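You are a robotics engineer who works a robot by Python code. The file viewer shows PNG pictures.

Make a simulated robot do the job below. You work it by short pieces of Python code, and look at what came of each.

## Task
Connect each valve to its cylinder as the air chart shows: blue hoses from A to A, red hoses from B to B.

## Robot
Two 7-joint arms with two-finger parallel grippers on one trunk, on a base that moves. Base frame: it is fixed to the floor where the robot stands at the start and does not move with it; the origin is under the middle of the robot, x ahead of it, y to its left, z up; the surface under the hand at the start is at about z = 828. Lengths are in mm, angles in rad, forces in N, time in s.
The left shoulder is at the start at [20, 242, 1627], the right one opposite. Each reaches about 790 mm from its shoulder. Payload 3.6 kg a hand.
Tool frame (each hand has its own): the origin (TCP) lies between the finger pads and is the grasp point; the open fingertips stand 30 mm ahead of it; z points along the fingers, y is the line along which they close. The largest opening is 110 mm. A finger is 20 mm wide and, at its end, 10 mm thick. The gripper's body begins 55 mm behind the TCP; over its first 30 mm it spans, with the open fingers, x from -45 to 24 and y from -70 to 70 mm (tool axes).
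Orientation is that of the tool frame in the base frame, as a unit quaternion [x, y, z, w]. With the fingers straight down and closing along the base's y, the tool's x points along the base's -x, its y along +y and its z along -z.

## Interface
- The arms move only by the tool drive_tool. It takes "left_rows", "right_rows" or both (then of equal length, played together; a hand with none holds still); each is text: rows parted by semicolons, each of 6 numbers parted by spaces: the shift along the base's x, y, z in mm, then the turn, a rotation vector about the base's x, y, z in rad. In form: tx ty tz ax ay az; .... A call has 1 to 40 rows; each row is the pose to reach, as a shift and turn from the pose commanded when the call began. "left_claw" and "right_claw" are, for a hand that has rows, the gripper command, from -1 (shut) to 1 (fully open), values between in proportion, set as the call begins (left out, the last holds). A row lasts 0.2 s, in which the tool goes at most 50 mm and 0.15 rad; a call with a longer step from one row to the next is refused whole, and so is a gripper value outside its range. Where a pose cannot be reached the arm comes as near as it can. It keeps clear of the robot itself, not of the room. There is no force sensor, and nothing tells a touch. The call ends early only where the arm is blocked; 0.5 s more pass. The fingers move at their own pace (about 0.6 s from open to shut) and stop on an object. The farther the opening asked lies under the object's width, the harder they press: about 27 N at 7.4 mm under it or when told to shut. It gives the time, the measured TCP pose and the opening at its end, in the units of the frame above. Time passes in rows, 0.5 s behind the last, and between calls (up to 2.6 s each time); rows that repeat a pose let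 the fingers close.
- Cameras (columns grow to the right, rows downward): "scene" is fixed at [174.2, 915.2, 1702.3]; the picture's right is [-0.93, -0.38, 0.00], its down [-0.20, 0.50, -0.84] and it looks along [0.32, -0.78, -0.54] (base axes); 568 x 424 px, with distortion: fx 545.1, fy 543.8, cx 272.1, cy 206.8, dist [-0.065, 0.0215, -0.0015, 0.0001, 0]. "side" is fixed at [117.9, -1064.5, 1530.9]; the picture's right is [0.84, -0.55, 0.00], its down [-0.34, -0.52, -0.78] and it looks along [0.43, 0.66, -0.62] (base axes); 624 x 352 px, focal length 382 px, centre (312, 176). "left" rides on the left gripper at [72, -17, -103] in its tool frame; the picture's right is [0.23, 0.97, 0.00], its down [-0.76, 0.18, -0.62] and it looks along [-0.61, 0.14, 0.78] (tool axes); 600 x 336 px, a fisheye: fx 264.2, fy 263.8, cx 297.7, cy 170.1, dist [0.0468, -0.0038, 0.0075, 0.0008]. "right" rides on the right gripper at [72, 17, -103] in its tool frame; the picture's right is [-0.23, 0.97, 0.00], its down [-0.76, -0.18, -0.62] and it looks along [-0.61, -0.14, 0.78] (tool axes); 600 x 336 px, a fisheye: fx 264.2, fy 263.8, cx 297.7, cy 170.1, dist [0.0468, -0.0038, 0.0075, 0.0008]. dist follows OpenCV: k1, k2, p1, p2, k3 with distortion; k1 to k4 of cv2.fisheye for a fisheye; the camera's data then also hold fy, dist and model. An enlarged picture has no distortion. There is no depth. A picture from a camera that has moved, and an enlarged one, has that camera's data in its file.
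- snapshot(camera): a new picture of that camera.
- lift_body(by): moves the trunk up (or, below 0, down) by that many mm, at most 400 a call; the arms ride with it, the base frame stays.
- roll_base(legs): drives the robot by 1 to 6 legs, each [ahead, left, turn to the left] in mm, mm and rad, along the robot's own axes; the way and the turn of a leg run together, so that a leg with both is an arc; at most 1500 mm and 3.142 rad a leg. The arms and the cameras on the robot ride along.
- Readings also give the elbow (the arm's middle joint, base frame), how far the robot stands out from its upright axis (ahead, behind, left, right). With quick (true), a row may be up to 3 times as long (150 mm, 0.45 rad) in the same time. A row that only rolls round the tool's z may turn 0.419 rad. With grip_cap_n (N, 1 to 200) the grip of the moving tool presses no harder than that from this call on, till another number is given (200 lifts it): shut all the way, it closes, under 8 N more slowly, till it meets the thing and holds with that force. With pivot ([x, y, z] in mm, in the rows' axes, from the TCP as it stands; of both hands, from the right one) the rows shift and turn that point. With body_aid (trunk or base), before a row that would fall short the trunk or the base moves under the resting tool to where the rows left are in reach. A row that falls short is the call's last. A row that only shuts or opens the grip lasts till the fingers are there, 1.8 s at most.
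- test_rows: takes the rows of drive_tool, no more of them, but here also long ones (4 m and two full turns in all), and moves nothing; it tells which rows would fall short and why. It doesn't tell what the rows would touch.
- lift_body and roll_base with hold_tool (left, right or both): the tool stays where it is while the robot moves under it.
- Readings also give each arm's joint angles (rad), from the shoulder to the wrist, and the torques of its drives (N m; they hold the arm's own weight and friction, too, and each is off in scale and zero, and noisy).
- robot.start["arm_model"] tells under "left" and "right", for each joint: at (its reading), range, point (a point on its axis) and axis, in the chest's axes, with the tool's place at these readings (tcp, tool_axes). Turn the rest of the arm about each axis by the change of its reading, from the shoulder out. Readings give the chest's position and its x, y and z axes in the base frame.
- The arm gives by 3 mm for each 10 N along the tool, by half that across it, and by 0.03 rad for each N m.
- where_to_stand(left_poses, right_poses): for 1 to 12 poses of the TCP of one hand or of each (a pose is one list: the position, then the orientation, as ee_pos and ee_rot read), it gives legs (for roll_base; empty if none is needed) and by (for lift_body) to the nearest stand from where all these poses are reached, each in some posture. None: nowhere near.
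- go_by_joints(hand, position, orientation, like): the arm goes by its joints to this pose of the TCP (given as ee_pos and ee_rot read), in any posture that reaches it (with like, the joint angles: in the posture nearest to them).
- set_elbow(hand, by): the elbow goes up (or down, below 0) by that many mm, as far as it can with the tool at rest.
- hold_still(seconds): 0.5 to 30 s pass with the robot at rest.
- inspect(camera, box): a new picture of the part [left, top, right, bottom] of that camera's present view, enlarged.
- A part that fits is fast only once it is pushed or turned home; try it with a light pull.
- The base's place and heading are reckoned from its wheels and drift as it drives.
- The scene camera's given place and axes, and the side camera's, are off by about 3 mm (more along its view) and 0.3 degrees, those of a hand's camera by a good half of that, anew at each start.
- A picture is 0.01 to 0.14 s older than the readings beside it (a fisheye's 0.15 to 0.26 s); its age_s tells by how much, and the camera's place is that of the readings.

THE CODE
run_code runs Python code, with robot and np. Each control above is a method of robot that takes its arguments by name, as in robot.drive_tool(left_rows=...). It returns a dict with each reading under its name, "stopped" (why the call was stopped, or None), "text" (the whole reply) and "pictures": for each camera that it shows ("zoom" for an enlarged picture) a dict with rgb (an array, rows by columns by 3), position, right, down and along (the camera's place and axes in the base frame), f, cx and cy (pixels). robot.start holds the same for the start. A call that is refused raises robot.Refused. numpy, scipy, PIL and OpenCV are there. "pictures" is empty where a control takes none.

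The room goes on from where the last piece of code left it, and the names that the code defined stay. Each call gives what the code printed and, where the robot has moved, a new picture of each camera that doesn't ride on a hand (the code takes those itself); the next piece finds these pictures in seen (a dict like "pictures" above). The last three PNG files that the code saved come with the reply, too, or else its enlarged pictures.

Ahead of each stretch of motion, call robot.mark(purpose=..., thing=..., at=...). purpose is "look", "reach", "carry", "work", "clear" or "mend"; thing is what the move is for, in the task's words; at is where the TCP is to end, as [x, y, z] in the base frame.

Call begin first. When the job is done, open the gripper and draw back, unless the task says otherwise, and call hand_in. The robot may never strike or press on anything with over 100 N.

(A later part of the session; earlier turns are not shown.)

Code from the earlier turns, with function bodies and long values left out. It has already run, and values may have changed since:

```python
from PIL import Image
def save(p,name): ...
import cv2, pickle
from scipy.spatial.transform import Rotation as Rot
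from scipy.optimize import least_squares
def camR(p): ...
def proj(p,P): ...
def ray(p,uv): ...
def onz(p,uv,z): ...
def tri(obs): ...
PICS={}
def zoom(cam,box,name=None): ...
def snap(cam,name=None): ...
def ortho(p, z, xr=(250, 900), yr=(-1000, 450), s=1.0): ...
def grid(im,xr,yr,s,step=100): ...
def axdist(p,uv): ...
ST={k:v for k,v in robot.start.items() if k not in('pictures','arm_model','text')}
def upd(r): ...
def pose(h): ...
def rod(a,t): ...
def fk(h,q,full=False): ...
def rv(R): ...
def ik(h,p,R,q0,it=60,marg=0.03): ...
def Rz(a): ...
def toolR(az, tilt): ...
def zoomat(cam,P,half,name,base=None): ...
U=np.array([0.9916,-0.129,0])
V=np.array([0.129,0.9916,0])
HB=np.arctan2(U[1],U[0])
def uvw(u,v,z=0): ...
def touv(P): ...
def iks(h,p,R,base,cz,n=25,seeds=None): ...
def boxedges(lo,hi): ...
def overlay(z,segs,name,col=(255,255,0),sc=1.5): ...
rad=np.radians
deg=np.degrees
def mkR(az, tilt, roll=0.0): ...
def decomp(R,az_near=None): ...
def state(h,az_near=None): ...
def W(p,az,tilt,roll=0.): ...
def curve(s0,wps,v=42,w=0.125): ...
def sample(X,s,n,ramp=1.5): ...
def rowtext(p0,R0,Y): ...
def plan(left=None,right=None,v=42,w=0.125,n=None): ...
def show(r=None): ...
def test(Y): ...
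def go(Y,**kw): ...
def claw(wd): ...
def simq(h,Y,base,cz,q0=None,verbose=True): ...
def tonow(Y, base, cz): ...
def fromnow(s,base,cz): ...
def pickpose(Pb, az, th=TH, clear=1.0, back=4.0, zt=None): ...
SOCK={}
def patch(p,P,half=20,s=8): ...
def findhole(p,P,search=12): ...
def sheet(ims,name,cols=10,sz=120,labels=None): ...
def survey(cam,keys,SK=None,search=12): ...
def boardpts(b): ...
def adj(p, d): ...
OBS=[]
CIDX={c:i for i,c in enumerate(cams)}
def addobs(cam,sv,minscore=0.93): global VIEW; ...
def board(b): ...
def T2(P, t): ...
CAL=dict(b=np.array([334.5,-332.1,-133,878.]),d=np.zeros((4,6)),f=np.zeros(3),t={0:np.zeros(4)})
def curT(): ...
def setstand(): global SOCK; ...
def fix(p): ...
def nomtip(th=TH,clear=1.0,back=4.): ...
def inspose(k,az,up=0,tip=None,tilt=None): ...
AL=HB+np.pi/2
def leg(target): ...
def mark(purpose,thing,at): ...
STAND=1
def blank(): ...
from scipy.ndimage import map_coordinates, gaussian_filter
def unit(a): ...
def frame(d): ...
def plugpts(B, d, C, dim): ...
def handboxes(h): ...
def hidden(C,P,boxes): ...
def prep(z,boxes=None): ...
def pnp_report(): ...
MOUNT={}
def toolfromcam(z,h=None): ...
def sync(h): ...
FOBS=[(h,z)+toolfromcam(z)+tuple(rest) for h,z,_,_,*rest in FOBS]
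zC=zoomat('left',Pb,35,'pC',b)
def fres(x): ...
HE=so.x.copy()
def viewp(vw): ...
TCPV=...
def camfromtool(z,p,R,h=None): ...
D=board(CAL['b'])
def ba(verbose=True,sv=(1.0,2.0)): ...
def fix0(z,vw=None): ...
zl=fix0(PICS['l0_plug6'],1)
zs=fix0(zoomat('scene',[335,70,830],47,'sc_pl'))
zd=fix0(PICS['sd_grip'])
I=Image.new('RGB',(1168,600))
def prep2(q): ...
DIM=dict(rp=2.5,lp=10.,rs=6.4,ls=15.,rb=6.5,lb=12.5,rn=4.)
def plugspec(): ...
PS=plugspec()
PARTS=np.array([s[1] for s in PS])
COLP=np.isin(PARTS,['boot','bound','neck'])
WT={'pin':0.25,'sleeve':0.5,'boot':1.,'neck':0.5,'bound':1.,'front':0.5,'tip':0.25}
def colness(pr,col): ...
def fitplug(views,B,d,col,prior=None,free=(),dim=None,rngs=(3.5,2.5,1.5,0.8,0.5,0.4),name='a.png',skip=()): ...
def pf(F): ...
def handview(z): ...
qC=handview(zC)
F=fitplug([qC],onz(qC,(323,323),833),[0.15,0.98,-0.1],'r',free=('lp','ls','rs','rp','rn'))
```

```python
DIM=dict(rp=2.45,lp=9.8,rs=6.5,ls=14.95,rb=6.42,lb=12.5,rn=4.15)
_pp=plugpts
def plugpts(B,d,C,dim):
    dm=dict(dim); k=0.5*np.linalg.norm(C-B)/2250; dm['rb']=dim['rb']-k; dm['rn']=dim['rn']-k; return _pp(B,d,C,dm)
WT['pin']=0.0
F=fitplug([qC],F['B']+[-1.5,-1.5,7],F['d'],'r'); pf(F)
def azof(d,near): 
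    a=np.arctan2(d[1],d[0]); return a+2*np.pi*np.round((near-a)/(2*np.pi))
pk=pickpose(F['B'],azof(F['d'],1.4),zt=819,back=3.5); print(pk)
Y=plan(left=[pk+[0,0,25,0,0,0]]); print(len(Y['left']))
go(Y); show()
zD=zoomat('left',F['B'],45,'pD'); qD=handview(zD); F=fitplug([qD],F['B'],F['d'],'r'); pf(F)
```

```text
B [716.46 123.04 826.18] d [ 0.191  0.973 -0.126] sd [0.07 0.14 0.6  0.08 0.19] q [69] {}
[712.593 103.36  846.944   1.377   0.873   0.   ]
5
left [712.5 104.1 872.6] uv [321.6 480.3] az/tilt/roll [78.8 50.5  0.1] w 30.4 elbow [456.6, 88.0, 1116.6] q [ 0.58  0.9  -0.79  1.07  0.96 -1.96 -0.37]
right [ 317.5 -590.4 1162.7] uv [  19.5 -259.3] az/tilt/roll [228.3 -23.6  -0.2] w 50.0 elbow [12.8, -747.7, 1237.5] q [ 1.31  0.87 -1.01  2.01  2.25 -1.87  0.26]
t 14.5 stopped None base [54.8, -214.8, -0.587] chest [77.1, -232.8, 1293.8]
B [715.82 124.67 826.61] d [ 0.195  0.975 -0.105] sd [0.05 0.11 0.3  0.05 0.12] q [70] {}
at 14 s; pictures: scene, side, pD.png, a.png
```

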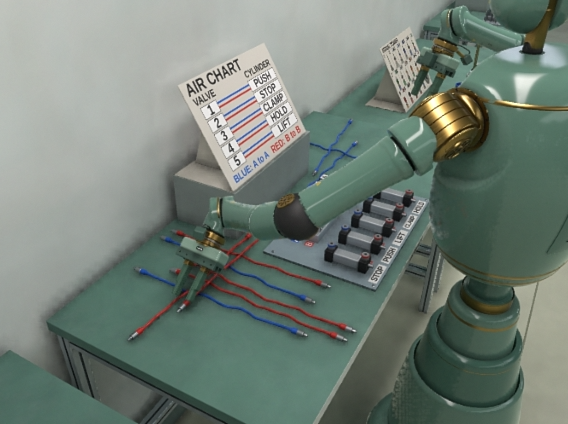

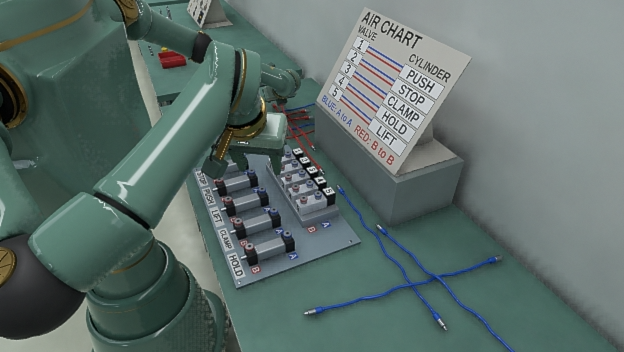

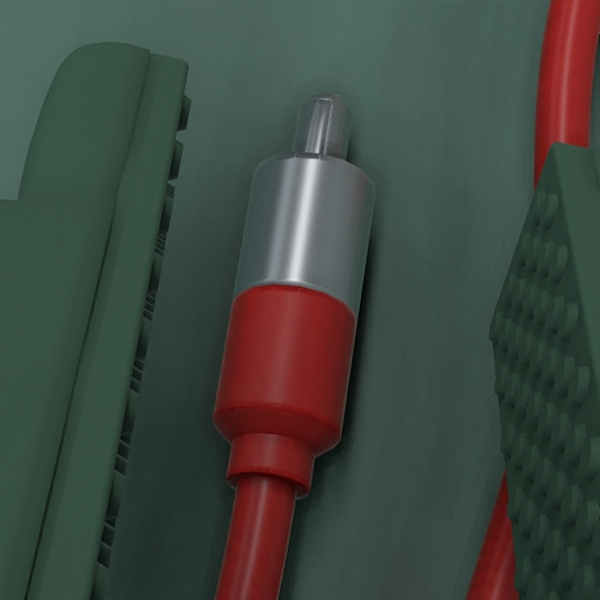

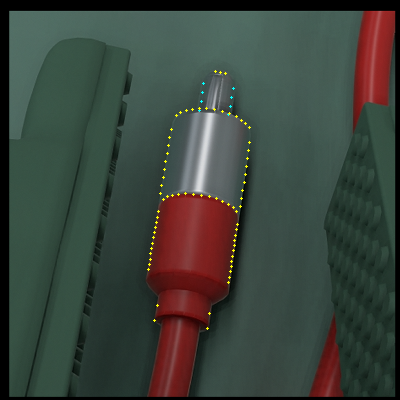

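```python
pk=pickpose(F['B'],azof(F['d'],1.4),zt=818.7,back=3.5)
go(plan(left=[pk],n=3))
def grip(h,wd=None,**kw):
    r=robot.drive_tool(**{h+'_rows':'0 0 0 0 0 0',h+'_claw':-1. if wd is None else claw(wd)},**kw); upd(r); return r
grip('left'); show()
zE=zoomat('left',F['B'],50,'pE'); qE=handview(zE); F=fitplug([qE],F['B'],F['d'],'r'); pf(F)
p,R=pose('left'); print('in tool',R.T@(F['B']-p),R.T@F['d'])
```

```text
left [711.9 103.4 847. ] uv [321.1 479.5] az/tilt/roll [78.7 49.9  0. ] w 12.4 elbow [454.6, 70.9, 1112.3] q [ 0.59  0.85 -0.82  0.96  0.9  -1.85 -0.42]
right [ 317.1 -591.3 1161.6] uv [  19.2 -260.3] az/tilt/roll [228.2 -23.9  -0.2] w 50.0 elbow [12.8, -747.7, 1237.5] q [ 1.31  0.87 -1.01  2.01  2.25 -1.87  0.26]
t 15.9 stopped None base [54.8, -214.8, -0.587] chest [77.0, -232.9, 1293.8]
B [717.31 124.54 822.25] d [ 0.251  0.965 -0.074] sd [0.6  1.28 3.   0.28 0.66] q [17] {}
in tool [-4.905  1.197 32.603] [0.584 0.058 0.809]
at 16 s; pictures: scene, side, pE.png, a.png
```

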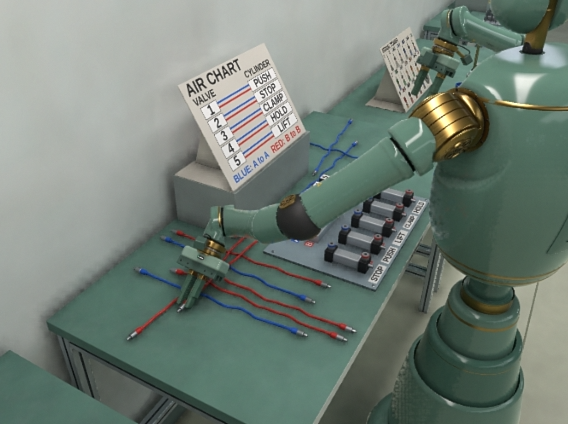

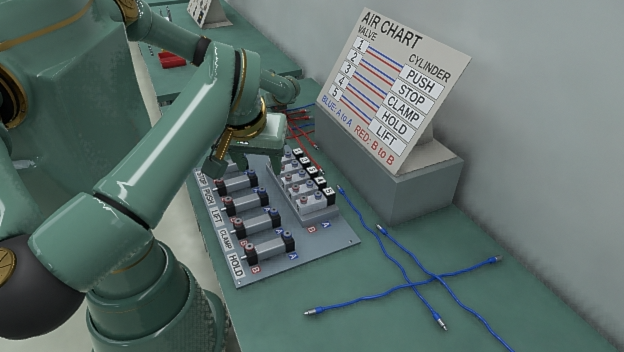

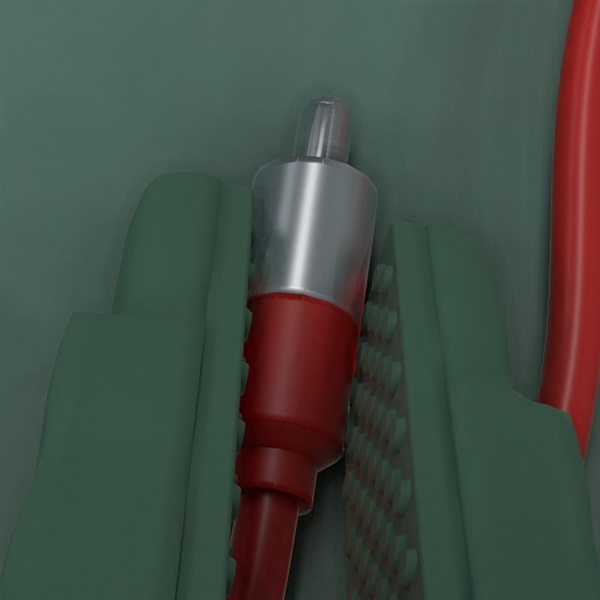

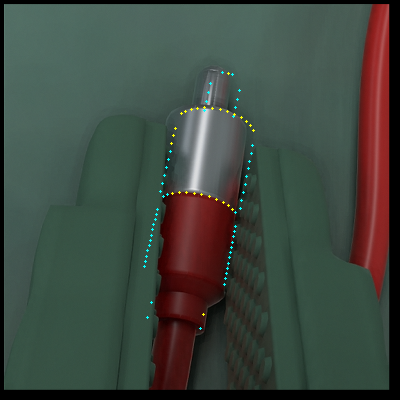

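```python
def handboxes(h):
    p,R=pose(h); hw=ST[h+'_grip_width']/2+0.55
    return [(p,R,np.array(lo,float),np.array(hi,float)) for lo,hi in[((-10.2,hw,-55),(10.2,hw+10,30.1)),((-10.2,-hw-10,-55),(10.2,-hw,30.1)),((-12,hw+1,-55),(12,hw+16,6)),((-12,-hw-16,-55),(12,-hw-1,6)),((-26,-54,-100),(25.5,54,-54))]]
HELD={}
def inhand(h,col,B0=None,d0=None,sig=0.6,name='a.png',z=None):
    p,R=pose(h); B0=HELD[h]['B'] if B0 is None else B0; d0=HELD[h]['d'] if d0 is None else d0
    z=z or zoomat(h,p+R@(B0+3*d0),48,None); q=handview(z); w=unit(p+R@B0-q['position'])
    def pri(b,d):
        bt=R.T@(b-p); dt=R.T@d; return np.array([bt[1]/0.12,dt[1]/0.005,((b-p-R@B0)@w)/sig])
    F=fitplug([q],p+R@B0,R@d0,col,prior=pri,rngs=(2,1.2,0.8,0.5,0.4),name=name)
    HELD[h]=dict(B=R.T@(F['B']-p),d=R.T@F['d'],z=z,col=col); H=HELD[h]; H['tip']=H['B']+H['d']*(DIM['ls']+DIM['lp'])
    print(h,'in hand B',H['B'].round(2),'angle',deg(np.arctan2(H['d'][0],H['d'][2])).round(1),'tip',H['tip'].round(2),'q',F['qual'],'sd',F['sd'].round(2)); return F
p,R=pose('left'); B0=R.T@(np.array([715.82,124.67,826.61])-p); d0=R.T@np.array([0.195,0.975,-0.105]); print(B0,d0,deg(np.arctan2(d0[0],d0[2])))
B0[1]=0;d0[1]=0
F=inhand('left','r',B0,d0,sig=3,name='b.png',z=zE)
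mark('carry','red hose for valve 4 and HOLD, first plug',inspose('4B',AL,-10))
s=state('left')
Y=plan(left=[s+[0,-5,55,0,0,0],W(uvw(295,340,1090),AL,rad(10))]); print(test(Y)); go(Y); show()
F=inhand('left','r',sig=3)
```

```text
[-1.678 -0.29  29.675] [0.56  0.001 0.828] 34.05103393636009
left in hand B [-2.8   0.04 28.61] angle 35.1 tip [11.44  0.11 48.86] q [42] sd [0.15 0.26 0.62 0.07 0.16]
every row is in reach
left [ 667.6  -32.  1089.4] uv [294.6 339.5] az/tilt/roll [82.5  9.9 -0. ] w 12.4 elbow [473.0, 141.7, 1213.0] q [ 0.83  1.22 -0.58  1.72  2.19 -2.49  0.16]
right [ 316.8 -591.2 1161.4] uv [  18.9 -260.2] az/tilt/roll [228.3 -23.8  -0.2] w 50.0 elbow [13.9, -747.2, 1233.4] q [ 1.32  0.88 -1.01  2.01  2.26 -1.88  0.27]
t 18.6 stopped None base [54.8, -214.7, -0.587] chest [77.4, -232.3, 1289.5]
left in hand B [-3.05  0.06 29.02] angle 36.2 tip [11.58  0.12 48.98] q [40] sd [0.07 0.2  0.67 0.08 0.17]
at 19 s; pictures: scene, side, b.png, a.png
```

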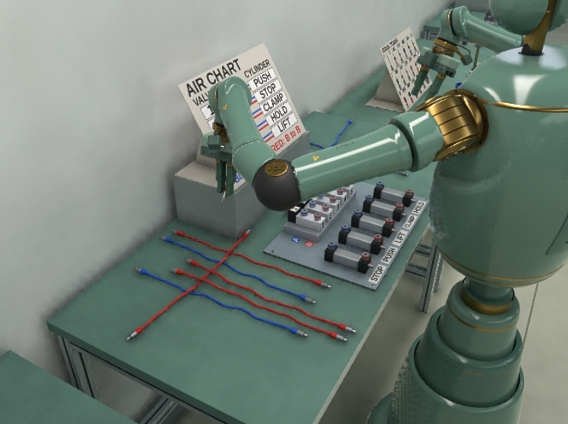

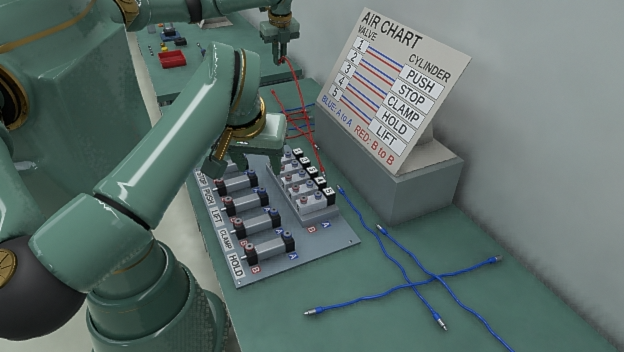

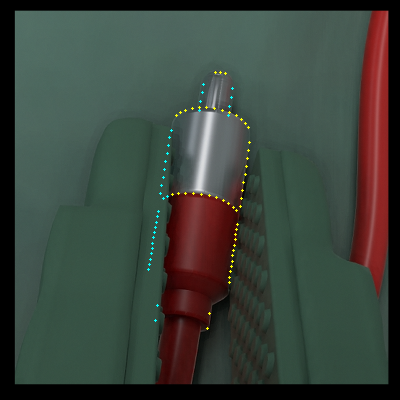

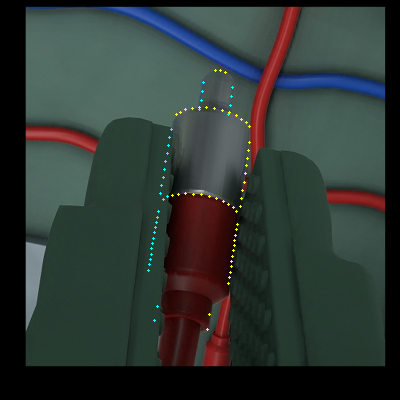

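```python
z=zoom('side',[230,20,370,190],'a'); b=snap('right','b'); z2=zoomat('right',uvw(290,200,980),80,'c',b)
```

```text
at 19 s; pictures: a.png, b.png, c.png
```

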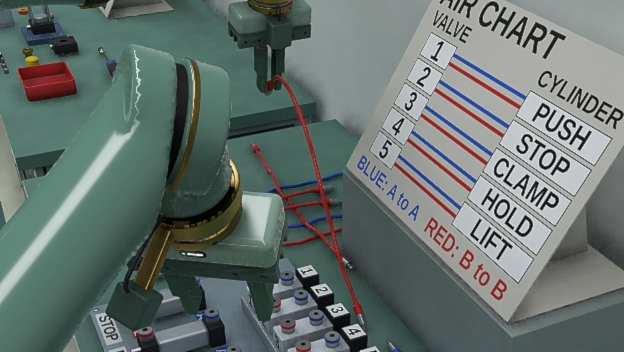

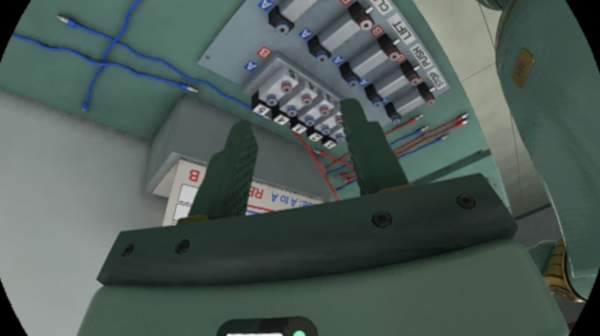

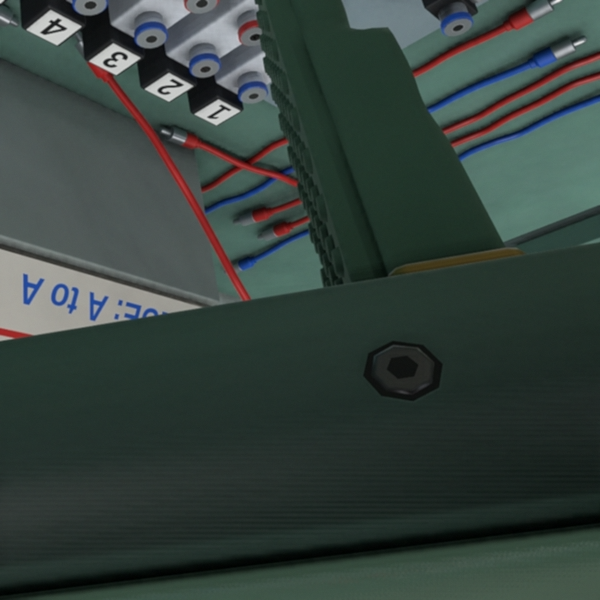

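```python
Y=plan(left=[W(uvw(285,290,1220),AL,rad(-15)),W(uvw(250,230,1300),AL,rad(-33)),W(uvw(190,170,1310),AL,rad(-36))],v=30); print(test(Y)); go(Y); show()
z=zoom('side',[150,0,370,200],'a'); z=zoom('scene',[200,0,420,240],'b'); b=snap('right','c')
```

```text
every row is in reach
left [ 541.2 -185.9 1309.5] uv [189.2 170.6] az/tilt/roll [ 82.8 -35.8  -0.1] w 12.4 elbow [488.7, 127.5, 1269.4] q [ 1.29  1.21 -0.5   2.    2.67 -2.07  0.47]
right [ 316.8 -591.1 1161.5] uv [  18.9 -260.1] az/tilt/roll [228.3 -23.8  -0.2] w 50.0 elbow [16.6, -749.3, 1236.4] q [ 1.32  0.88 -1.01  2.01  2.26 -1.88  0.27]
t 21.9 stopped None base [54.8, -214.8, -0.587] chest [77.3, -232.2, 1289.5]
at 24 s; pictures: scene, side, a.png, b.png, c.png
```

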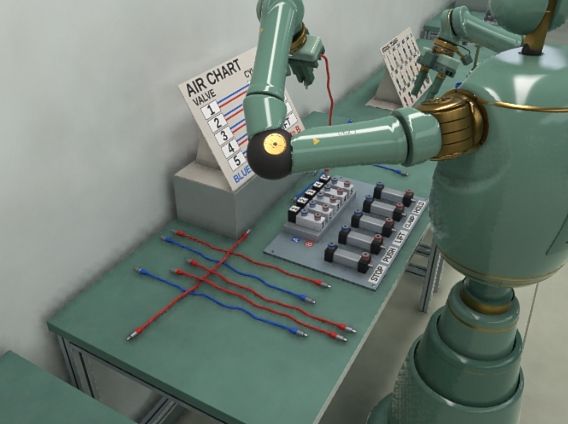

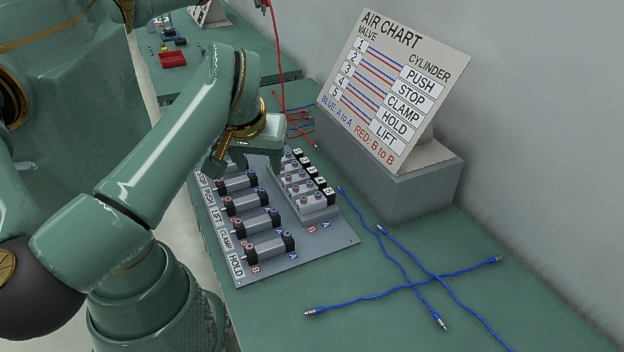

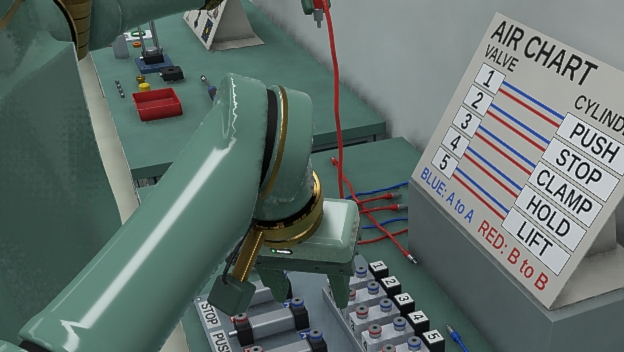

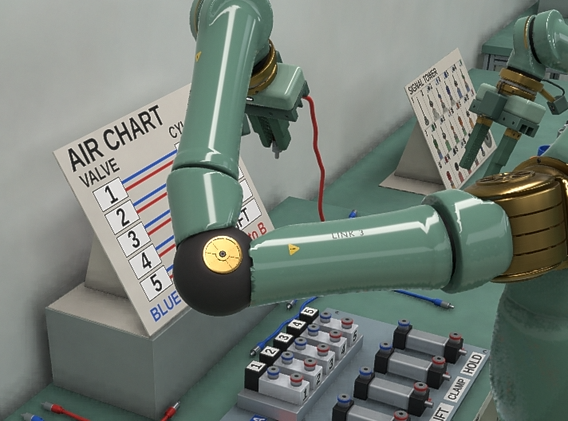

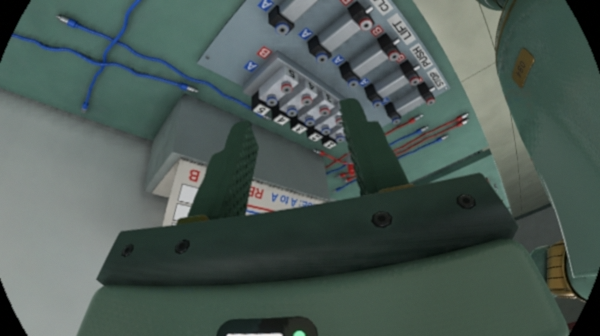

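```python
b=snap('left','a'); F=inhand('left','r',sig=3,name='b.png'); z=zoom('side',[235,0,330,130],'c')
```

```text
left in hand B [-2.84  0.04 28.58] angle 36.0 tip [11.69  0.1  48.61] q [29] sd [0.04 0.72 0.4  0.08 0.19]
at 29 s; pictures: a.png, b.png, c.png
```

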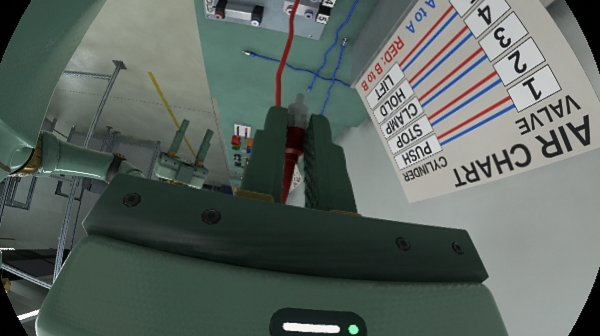

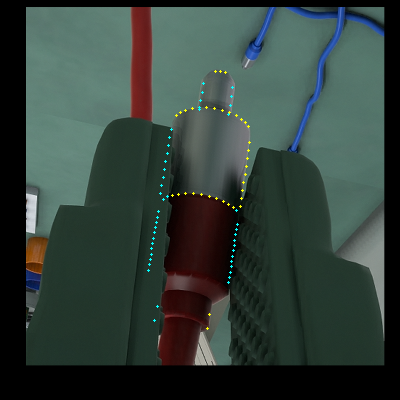

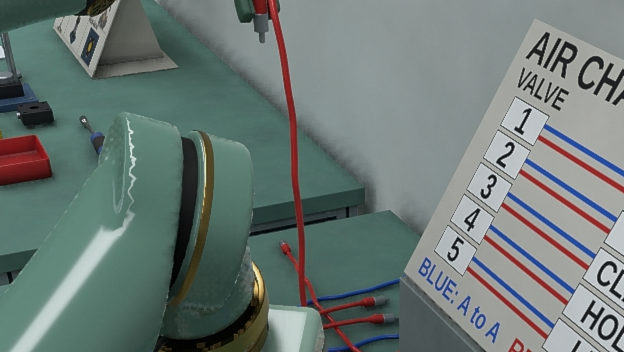

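```python
bl=snap('left'); zl_=zoom('left',[265,0,325,60],'a'); zs_=zoom('side',[235,0,330,130]); zc_=zoom('scene',[290,40,380,140],'b')
def redline(z,rows,col='r',ur=None):
    c=colness(np.asarray(z['rgb']).astype(float),col); out=[]
    for v in rows:
        m=np.maximum(c[v]-50,0)
        if ur: m[:ur[0]]=0; m[ur[1]:]=0
        if m.sum()>0: out.append((float((m*np.arange(len(m))).sum()/m.sum()),v))
    return out
S_=redline(zs_,range(10,240,20),ur=(260,320)); L_=redline(zl_,range(0,600,10),ur=(0,420)); C_=redline(zc_,range(0,421,5),ur=(200,420))
qs=fix(zs_); ql=handview(zl_); qc=fix(zc_)
for a in S_:
    best=min((tri([(qs,a),(qc,b)]) for b in C_),key=lambda t:t[1][0]); print(a,touv(best[0]).round(),best[1].round(1))
for a in L_[::6]:
    best=min((tri([(ql,a),(qs,b)]) for b in redline(zs_,range(10,305,3),ur=(260,312))),key=lambda t:t[1][0]); print('L',np.round(a),touv(best[0]).round(),best[1].round(1))
```

```text
(269.48123620309053, 10) [ 176.   87. 1307.] [0.5 0.5]
(277.4703196347032, 30) [ 178.   77. 1294.] [0.3 0.3]
(281.82683982683983, 50) [ 179.   73. 1279.] [0.3 0.3]
(284.94520547945206, 70) [ 179.   67. 1265.] [0.3 0.3]
(287.95348837209303, 90) [ 179.   64. 1250.] [0.1 0.1]
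(291.4754098360656, 110) [ 181.   62. 1234.] [0.1 0.1]
(293.4568965517241, 130) [ 180.   59. 1218.] [0.3 0.3]
(294.20361990950227, 150) [ 178.   53. 1204.] [0.4 0.4]
(294.74568965517244, 170) [ 175.   49. 1188.] [0.3 0.3]
(296.4869565217391, 190) [ 176.   47. 1171.] [0.2 0.2]
(299.18064516129033, 210) [ 177.   48. 1152.] [0. 0.]
(301.5, 230) [ 179.   47. 1134.] [0.9 0.9]
L [317.   0.] [ 178.   56. 1054.] [2.5 2.5]
L [303.  60.] [ 177.   50. 1058.] [1.5 1.5]
L [282. 120.] [ 175.   43. 1062.] [0.9 0.9]
L [270. 180.] [ 174.   38. 1068.] [0.1 0.1]
L [256. 240.] [ 174.   65. 1110.] [0.1 0.1]
L [253. 300.] [ 175.   46. 1100.] [0.1 0.1]
L [257. 360.] [ 176.   53. 1118.] [1. 1.]
L [252. 420.] [ 178.   47. 1123.] [0.3 0.3]
L [240. 480.] [ 177.   45. 1132.] [0. 0.]
L [223. 540.] [ 177.   44. 1141.] [0.1 0.1]
at 33 s; pictures: a.png, b.png
```

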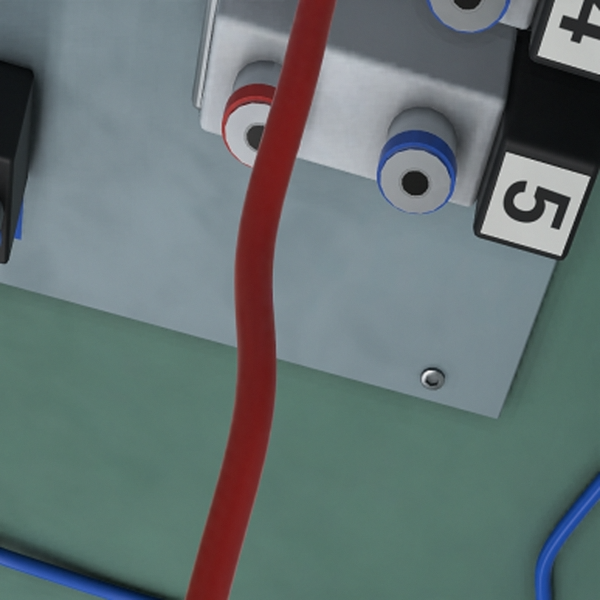

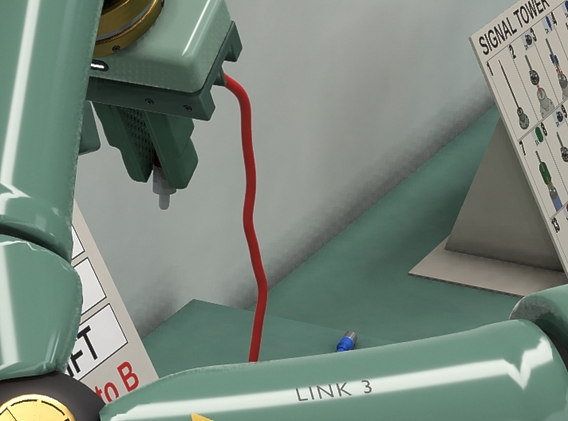

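```python
BG=np.array([0,0,24.5])
def catchpose(B,az,tilt=rad(-38),short=0):
    return W(np.asarray(B)-toolR(az,tilt)@BG+short*np.array([np.cos(az),np.sin(az),0]),az,tilt)
Bt=uvw(176,42,1010); azc=HB+rad(260)
mark('reach','red hose for valve 4 and HOLD, second plug',catchpose(Bt,azc))
Y=plan(right=[catchpose(Bt+[0,0,15],azc,short=150),catchpose(Bt,azc,short=60)]); print(test(Y)); o=simq('right',Y['right'],ST['robot x, y, heading'],1290)
go(Y); show(); b=snap('right','a'); z=zoomat('right',Bt,60,'b',b)
```

```text
every row is in reach
0 [ 1.24  0.8  -1.02  1.86  2.23 -1.87  0.14] err 0.1 elbow uvz [-265. -432. 1229.]
1 [ 1.18  0.71 -1.    1.76  2.19 -1.84 -0.01] err 0.0 elbow uvz [-247. -418. 1209.]
2 [ 1.13  0.61 -0.98  1.65  2.16 -1.82 -0.16] err 0.0 elbow uvz [-225. -400. 1189.]
3 [ 1.09  0.51 -0.97  1.53  2.14 -1.8  -0.29] err 0.0 elbow uvz [-203. -378. 1173.]
4 [ 1.07  0.4  -0.97  1.41  2.11 -1.79 -0.4 ] err 0.0 elbow uvz [-182. -354. 1162.]
5 [ 1.05  0.3  -0.97  1.3   2.08 -1.77 -0.48] err 0.0 elbow uvz [-163. -328. 1154.]
6 [ 1.05  0.2  -0.98  1.23  2.02 -1.73 -0.5 ] err 0.0 elbow uvz [-147. -304. 1149.]
7 [ 1.04  0.12 -1.01  1.19  1.96 -1.68 -0.49] err 0.0 elbow uvz [-136. -281. 1146.]
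8 [ 1.04  0.06 -1.03  1.17  1.9  -1.64 -0.47] err 0.0 elbow uvz [-127. -262. 1144.]
9 [ 1.03  0.03 -1.04  1.17  1.89 -1.62 -0.46] err 0.2 elbow uvz [-124. -255. 1143.]
9 [ 1.03  0.03 -1.04  1.17  1.89 -1.62 -0.46] err 0.2 elbow uvz [-124. -255. 1143.]
max err 0.1560986544814107
left [ 541.6 -186.3 1309.7] uv [189.6 170.3] az/tilt/roll [ 82.8 -35.8  -0.1] w 12.4 elbow [489.4, 127.4, 1268.7] q [ 1.29  1.21 -0.5   2.    2.67 -2.08  0.48]
right [ 488.9 -383.5 1030.7] uv [162.8 -32.1] az/tilt/roll [252.5 -37.9   0.3] w 50.0 elbow [187.6, -594.1, 1130.5] q [ 1.07  0.09 -1.07  1.34  1.85 -1.6  -0.35]
t 36.1 stopped None base [54.8, -214.8, -0.587] chest [77.4, -232.2, 1289.5]
at 36 s; pictures: scene, side, a.png, b.png
```

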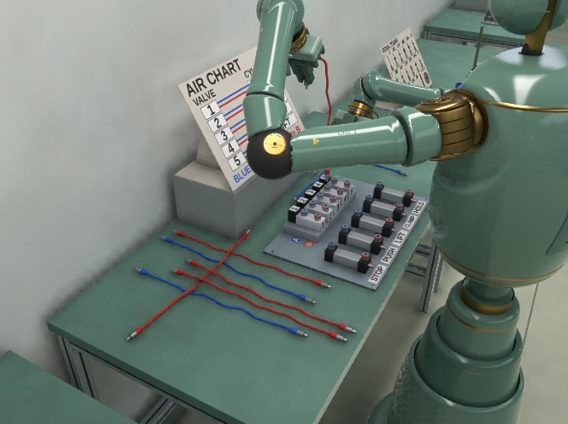

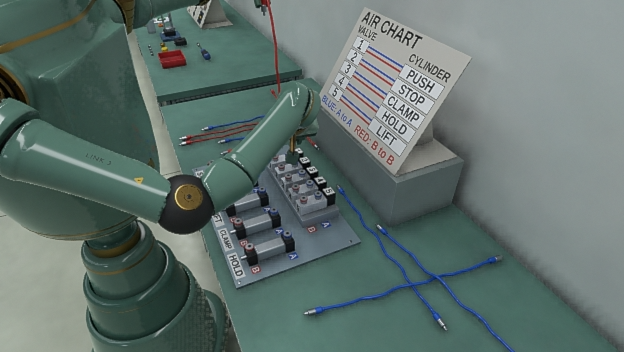

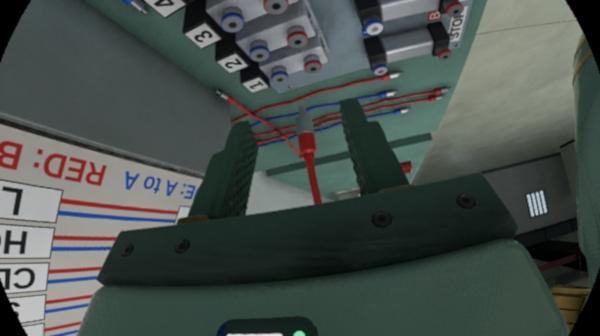

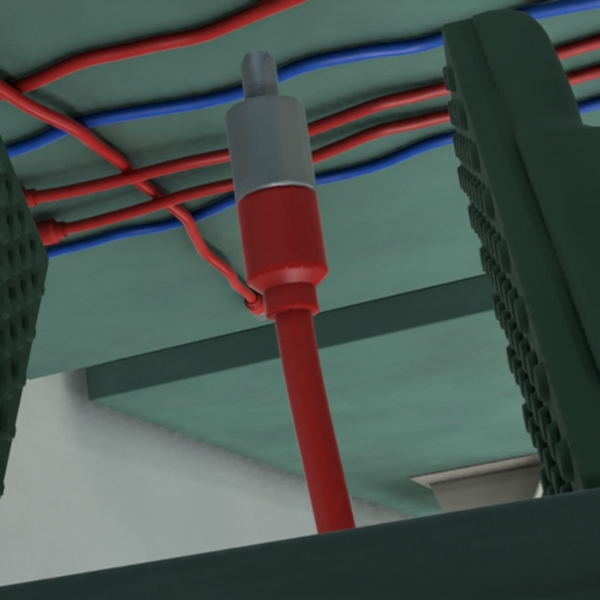

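```python
def seed(q,Bg,dg,col,zfix=None,maxd=45):
    # finds the boot nearest to a guess; gives place and direction to start the outline fit from
    sc=q['f']/((Bg-q['position'])@q['along']); c=colness(np.moveaxis(q['g'],0,-1),col); m=(c>(28 if col=='r' else 35)).astype(np.uint8)
    m=cv2.morphologyEx(m,cv2.MORPH_CLOSE,np.ones((5,5),np.uint8)); dt=cv2.distanceTransform(m,cv2.DIST_L2,5)
    n,lab,st,cen=cv2.connectedComponentsWithStats((dt>4.3*sc).astype(np.uint8)); g=proj(q,Bg-6*unit(dg))[0]
    if n<2: return None
    i=1+np.argmin(np.linalg.norm(cen[1:]-g,axis=1)); c0=cen[i]
    if np.linalg.norm(c0-g)>maxd*sc: return None
    I,J=np.indices(m.shape); rr=np.hypot(J-c0[0],I-c0[1])/sc; g2=unit(proj(q,Bg+5*unit(dg))[0]-proj(q,Bg)[0])
    ring=(rr>10)&(rr<14)&(dt>2.2*sc)&(((J-c0[0])*g2[0]+(I-c0[1])*g2[1])<-0.4*rr*sc)
    d2=unit(c0-[J[ring].mean(),I[ring].mean()]) if ring.sum()>5 else g2
    rng_=(Bg-q['position'])@q['along']
    def at(uv,k=rng_): r_=ray(q,uv); return q['position']+r_*k/(r_@q['along'])
    if zfix is not None:
        C=onz(q,c0,zfix); d=unit(onz(q,c0+10*d2,zfix)-C)
    else:
        C=at(c0); nrm=unit(np.cross(ray(q,c0),ray(q,c0+10*d2))); d=unit(dg-(dg@nrm)*nrm)
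    w=unit(q['position']-C); al=d@w
    return C+d*(6.5+3*al),d
def see(h,Bg,dg,col,zfix=None,half=None,name='a.png',prior=None,z=None):
    Bg=np.asarray(Bg,float); dg=unit(dg)
    if z is None:
        b=snap(h); half=half or float(np.clip(45*264/np.linalg.norm(Bg-b['position']),28,70)); z=zoomat(h,Bg,half,None,b)
    q=handview(z); s=seed(q,Bg,dg,col,zfix)
    if s is None: save(z,name); print('no boot found'); return None
    F=fitplug([q],s[0],s[1],col,prior=prior,name=name); F=fitplug([q],F['B'],F['d'],col,prior=prior,name=name,rngs=(1.5,0.8,0.5,0.4)); F['z']=z; pf(F); return F
for i in range(4): F=see('right',Bt,[0,0,-1],'r')
print(touv(F['B']))
```

```text
B [ 510.87 -316.98  993.95] d [-0.027 -0.022 -0.999] sd [0.18 0.44 0.22 0.06 0.22] q [64] {}
B [ 510.86 -316.99  993.95] d [-0.026 -0.022 -0.999] sd [0.18 0.44 0.22 0.06 0.21] q [64] {}
B [ 510.86 -317.    993.95] d [-0.027 -0.022 -0.999] sd [0.18 0.44 0.22 0.06 0.21] q [64] {}
B [ 510.87 -316.97  993.94] d [-0.026 -0.022 -0.999] sd [0.18 0.44 0.22 0.06 0.21] q [63] {}
[175.996  36.738 993.942]
at 36 s; pictures: a.png
```

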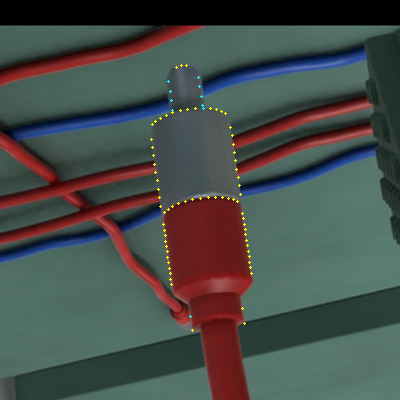

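```python
cp=catchpose(F['B'],azc); go(plan(right=[cp],v=30),right_claw=claw(28))
F=see('right',F['B'],F['d'],'r',name='b.png'); p,R=pose('right'); B0=R.T@(F['B']-p); d0=R.T@F['d']; print('before closing',B0,d0)
if abs(B0[1])<4 and np.linalg.norm(B0-BG)<4:
    grip('right'); B0[1]=0; d0[1]=0; F=inhand('right','r',B0,d0,sig=0.5)
show()
```

```text
B [ 504.94 -333.62 1000.81] d [-0.075 -0.145 -0.987] sd [0.2  0.48 0.28 0.08 0.27] q [31] {}
before closing [9.283 1.167 8.09 ] [0.736 0.022 0.677]
left [ 541.6 -186.4 1309.7] uv [189.6 170.2] az/tilt/roll [ 82.8 -35.8  -0.1] w 12.4 elbow [489.4, 127.4, 1268.7] q [ 1.29  1.21 -0.5   2.    2.67 -2.08  0.48]
right [ 506.8 -331.8 1012.9] uv [173.9  21.5] az/tilt/roll [252.6 -38.2  -0.3] w 27.5 elbow [205.8, -554.7, 1129.8] q [ 1.06 -0.06 -1.1   1.22  1.77 -1.53 -0.37]
t 37.3 stopped None base [54.8, -214.8, -0.587] chest [77.4, -232.2, 1289.5]
at 37 s; pictures: scene, side, b.png
```

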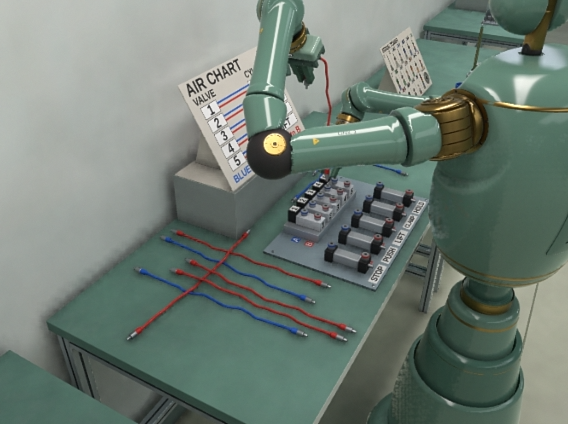

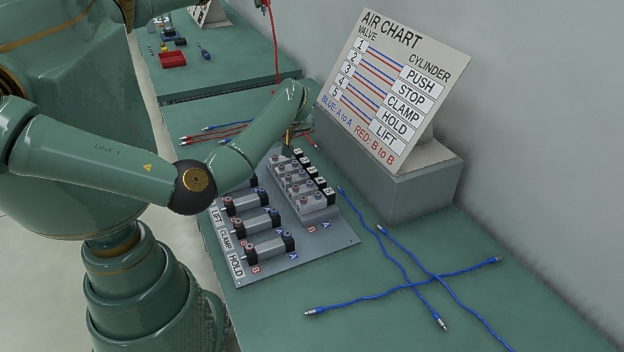

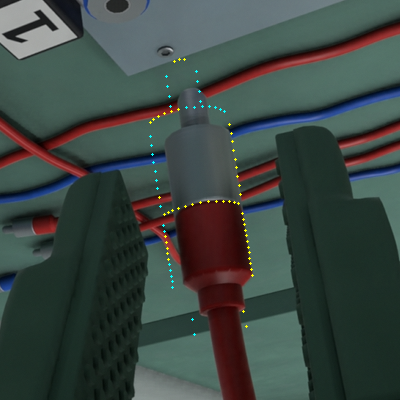

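```python
def see(h,Bg,dg,col,zfix=None,half=None,name='a.png',prior=None,z=None,sig=6.):
    Bg=np.asarray(Bg,float); dg=unit(dg)
    if z is None:
        b=snap(h); half=half or float(np.clip(45*264/np.linalg.norm(Bg-b['position']),28,70)); z=zoomat(h,Bg,half,None,b)
    q=handview(z); s=seed(q,Bg,dg,col,zfix); w=unit(Bg-q['position']); C=[]
    starts=[(Bg,dg)]+([s] if s is not None else [])
    for B_,d_ in starts:
        r0=(B_-q['position'])@w
        pri=lambda b,d: np.r_[((b-q['position'])@w-r0)/sig,np.atleast_1d(prior(b,d)) if prior else []]
        for rg in((3.5,2.5,1.5,0.8,0.5,0.4),(1.8,1.2,0.8,0.5,0.4)):
            C.append((fitplug([q],B_,d_,col,prior=pri,name=None,rngs=rg),pri))
    F,pri=max(C,key=lambda c:c[0]['qual'][0]); F=fitplug([q],F['B'],F['d'],col,prior=pri,name=name,rngs=(0.9,0.5,0.4)); F['z']=z; pf(F); return F
F=see('right',[510.86,-317,993.95],[-0.027,-0.022,-1],'r',name='b.png',sig=3); p,R=pose('right'); B0=R.T@(F['B']-p); d0=R.T@F['d']; print('before closing',B0,d0)
if F['qual'][0]>45 and abs(B0[1])<4 and np.linalg.norm(B0-BG)<4:
    grip('right'); B0[1]=0; d0[1]=0; F=inhand('right','r',B0,d0,sig=0.5)
show()
```

```text
B [ 512.39 -314.86  992.82] d [-0.032 -0.034 -0.999] sd [0.14 0.32 0.18 0.05 0.17] q [59] {}
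before closing [-1.604 -0.403 26.804] [0.651 0.015 0.759]
right in hand B [-1.86 -0.16 26.29] angle 40.4 tip [14.19 -0.06 45.13] q [32] sd [0.16 0.34 0.19 0.06 0.15]
left [ 541.6 -186.2 1309.6] uv [189.6 170.4] az/tilt/roll [ 82.8 -35.9  -0. ] w 12.4 elbow [489.4, 127.4, 1268.7] q [ 1.29  1.21 -0.5   2.    2.67 -2.08  0.48]
right [ 506.4 -332.2 1012.8] uv [173.5  21.1] az/tilt/roll [252.6 -38.1  -0.2] w 12.3 elbow [204.8, -553.5, 1130.1] q [ 1.06 -0.06 -1.1   1.21  1.77 -1.53 -0.37]
t 37.9 stopped None base [54.8, -214.8, -0.587] chest [77.5, -232.1, 1289.5]
at 38 s; pictures: scene, side, b.png, a.png
```

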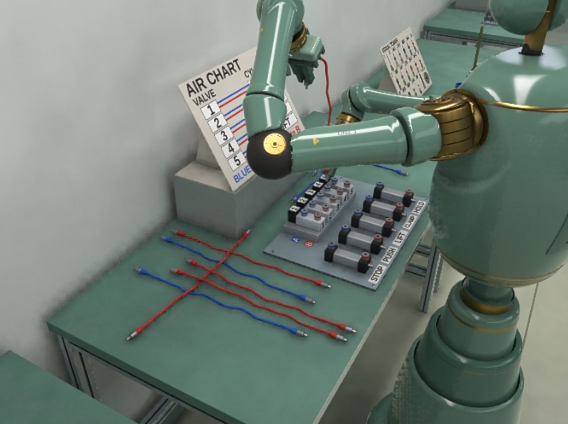

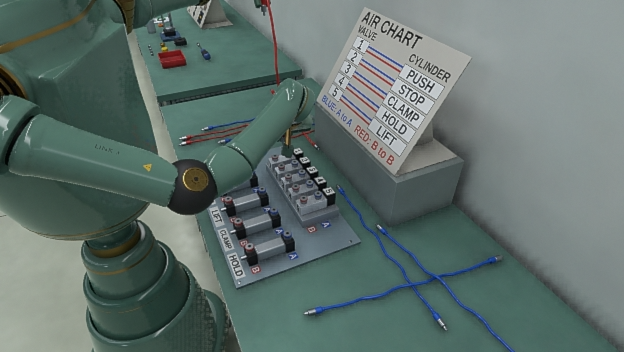

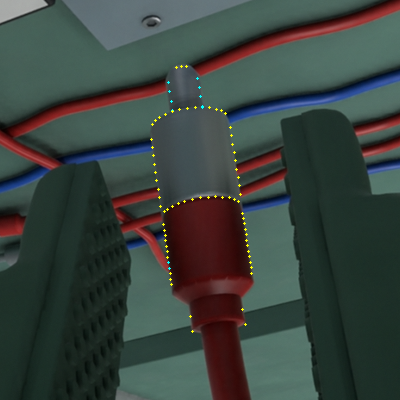

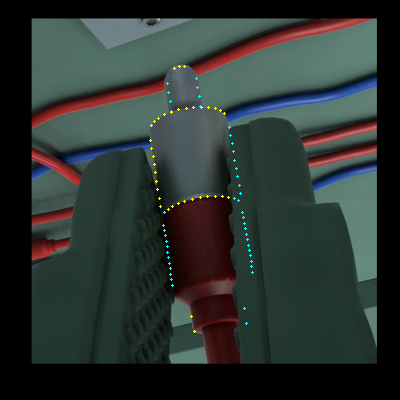

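```python
def insp(h,k,az,up,S=None):
    H=HELD[h]; tilt=-np.arctan2(H['d'][0],H['d'][2]); S=SOCK[k] if S is None else S
    return W(S+[0,0,up]-toolR(az,tilt)@H['tip'],az,tilt)
azl=AL-rad(5); azr=HB+rad(235)
mark('carry','red hose to valve 4 B and HOLD B',insp('left','4B',azl,-10))
Y=plan(left=[insp('left','4B',azl,120)+np.r_[40*V,0,0,0],insp('left','4B',azl,12)],right=[insp('right','HOLD_B',azr,70)+np.r_[30*V+30*U,0,0,0],insp('right','HOLD_B',azr,12)],v=36); print(len(Y['left']),test(Y))
for h in Y: simq(h,Y[h],ST['robot x, y, heading'],1290)
```

```text
14 every row is in reach
0 [ 1.23  1.12 -0.55  1.93  2.59 -2.08  0.45] err 0.0 elbow uvz [  90.  468. 1264.]
2 [ 1.1   1.03 -0.55  2.    2.41 -1.97  0.41] err 0.0 elbow uvz [  99.  447. 1233.]
4 [ 0.97  0.92 -0.56  2.02  2.21 -1.89  0.37] err 0.0 elbow uvz [ 102.  422. 1196.]
6 [ 0.84  0.8  -0.59  2.01  2.01 -1.83  0.3 ] err 0.0 elbow uvz [  97.  396. 1156.]
8 [ 0.73  0.68 -0.62  1.94  1.82 -1.76  0.21] err 0.0 elbow uvz [  83.  370. 1118.]
10 [ 0.63  0.57 -0.63  1.84  1.64 -1.68  0.08] err 0.0 elbow uvz [  64.  346. 1084.]
12 [ 0.55  0.47 -0.65  1.7   1.48 -1.56 -0.07] err 0.0 elbow uvz [  43.  325. 1058.]
13 [ 0.54  0.45 -0.65  1.67  1.46 -1.54 -0.1 ] err 0.0 elbow uvz [  39.  321. 1055.]
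max err 0.03826470941680595
0 [ 1.02 -0.07 -1.09  1.1   1.8  -1.52 -0.45] err 0.0 elbow uvz [-115. -224. 1140.]
2 [ 0.95  0.13 -1.09  1.39  1.75 -1.48 -0.28] err 0.0 elbow uvz [-149. -275. 1121.]
4 [ 0.89  0.3  -1.08  1.61  1.68 -1.43 -0.15] err 0.0 elbow uvz [-189. -316. 1108.]
6 [ 0.81  0.47 -1.04  1.78  1.63 -1.38 -0.08] err 0.0 elbow uvz [-233. -349. 1102.]
8 [ 0.73  0.62 -1.    1.91  1.61 -1.33 -0.07] err 0.0 elbow uvz [-279. -375. 1101.]
10 [ 0.64  0.75 -0.95  1.96  1.63 -1.26 -0.18] err 0.0 elbow uvz [-322. -392. 1104.]
12 [ 0.53  0.79 -0.93  1.91  1.61 -1.17 -0.33] err 0.0 elbow uvz [-348. -390. 1096.]
13 [ 0.51  0.79 -0.93  1.9   1.61 -1.16 -0.36] err 0.1 elbow uvz [-352. -389. 1094.]
max err 0.11740079621693994
at 38 s; pictures: scene, side
```

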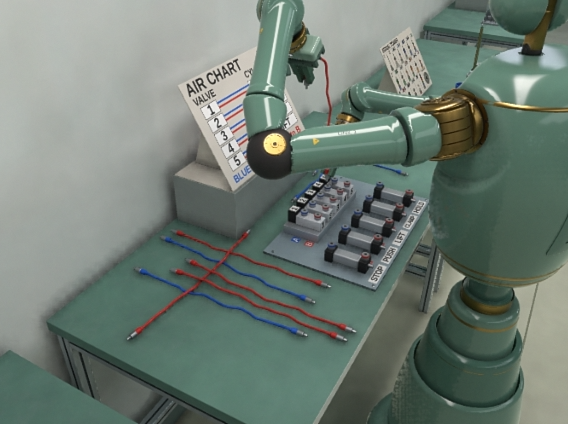

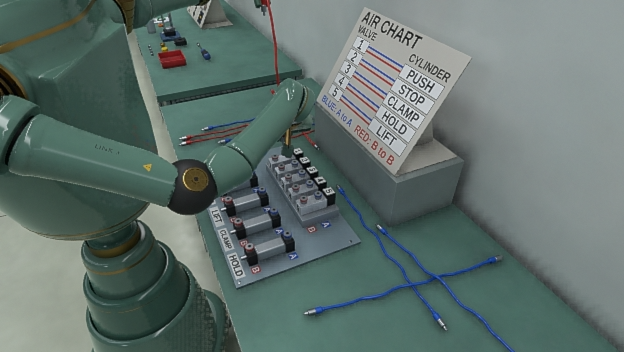

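```python
go(Y); show()
bl=snap('left'); br=snap('right'); Image.fromarray(np.hstack([bl['rgb'],br['rgb']])).save('a.png')
zl_=zoomat('left',SOCK['4B']+[0,0,15],65,None,bl); zr_=zoomat('right',SOCK['HOLD_B']+[0,0,15],65,None,br); Image.fromarray(np.hstack([zl_['rgb'],zr_['rgb']])).save('b.png')
```

```text
left [ 499.3 -388.1  953.9] uv [173.7 -35.3] az/tilt/roll [ 77.6 -36.   -0.1] w 12.4 elbow [425.3, -12.8, 1050.1] q [ 0.54  0.5  -0.64  1.79  1.44 -1.55 -0.05]
right [ 297.8 -521.5  931.3] uv [  -8.9 -193.6] az/tilt/roll [227.7 -40.4   0.1] w 12.3 elbow [-65.6, -684.5, 1089.6] q [ 0.5   0.83 -0.9   2.    1.53 -1.16 -0.3 ]
t 41.1 stopped None base [54.8, -214.8, -0.587] chest [77.2, -232.3, 1290.0]
at 41 s; pictures: scene, side, a.png, b.png
```

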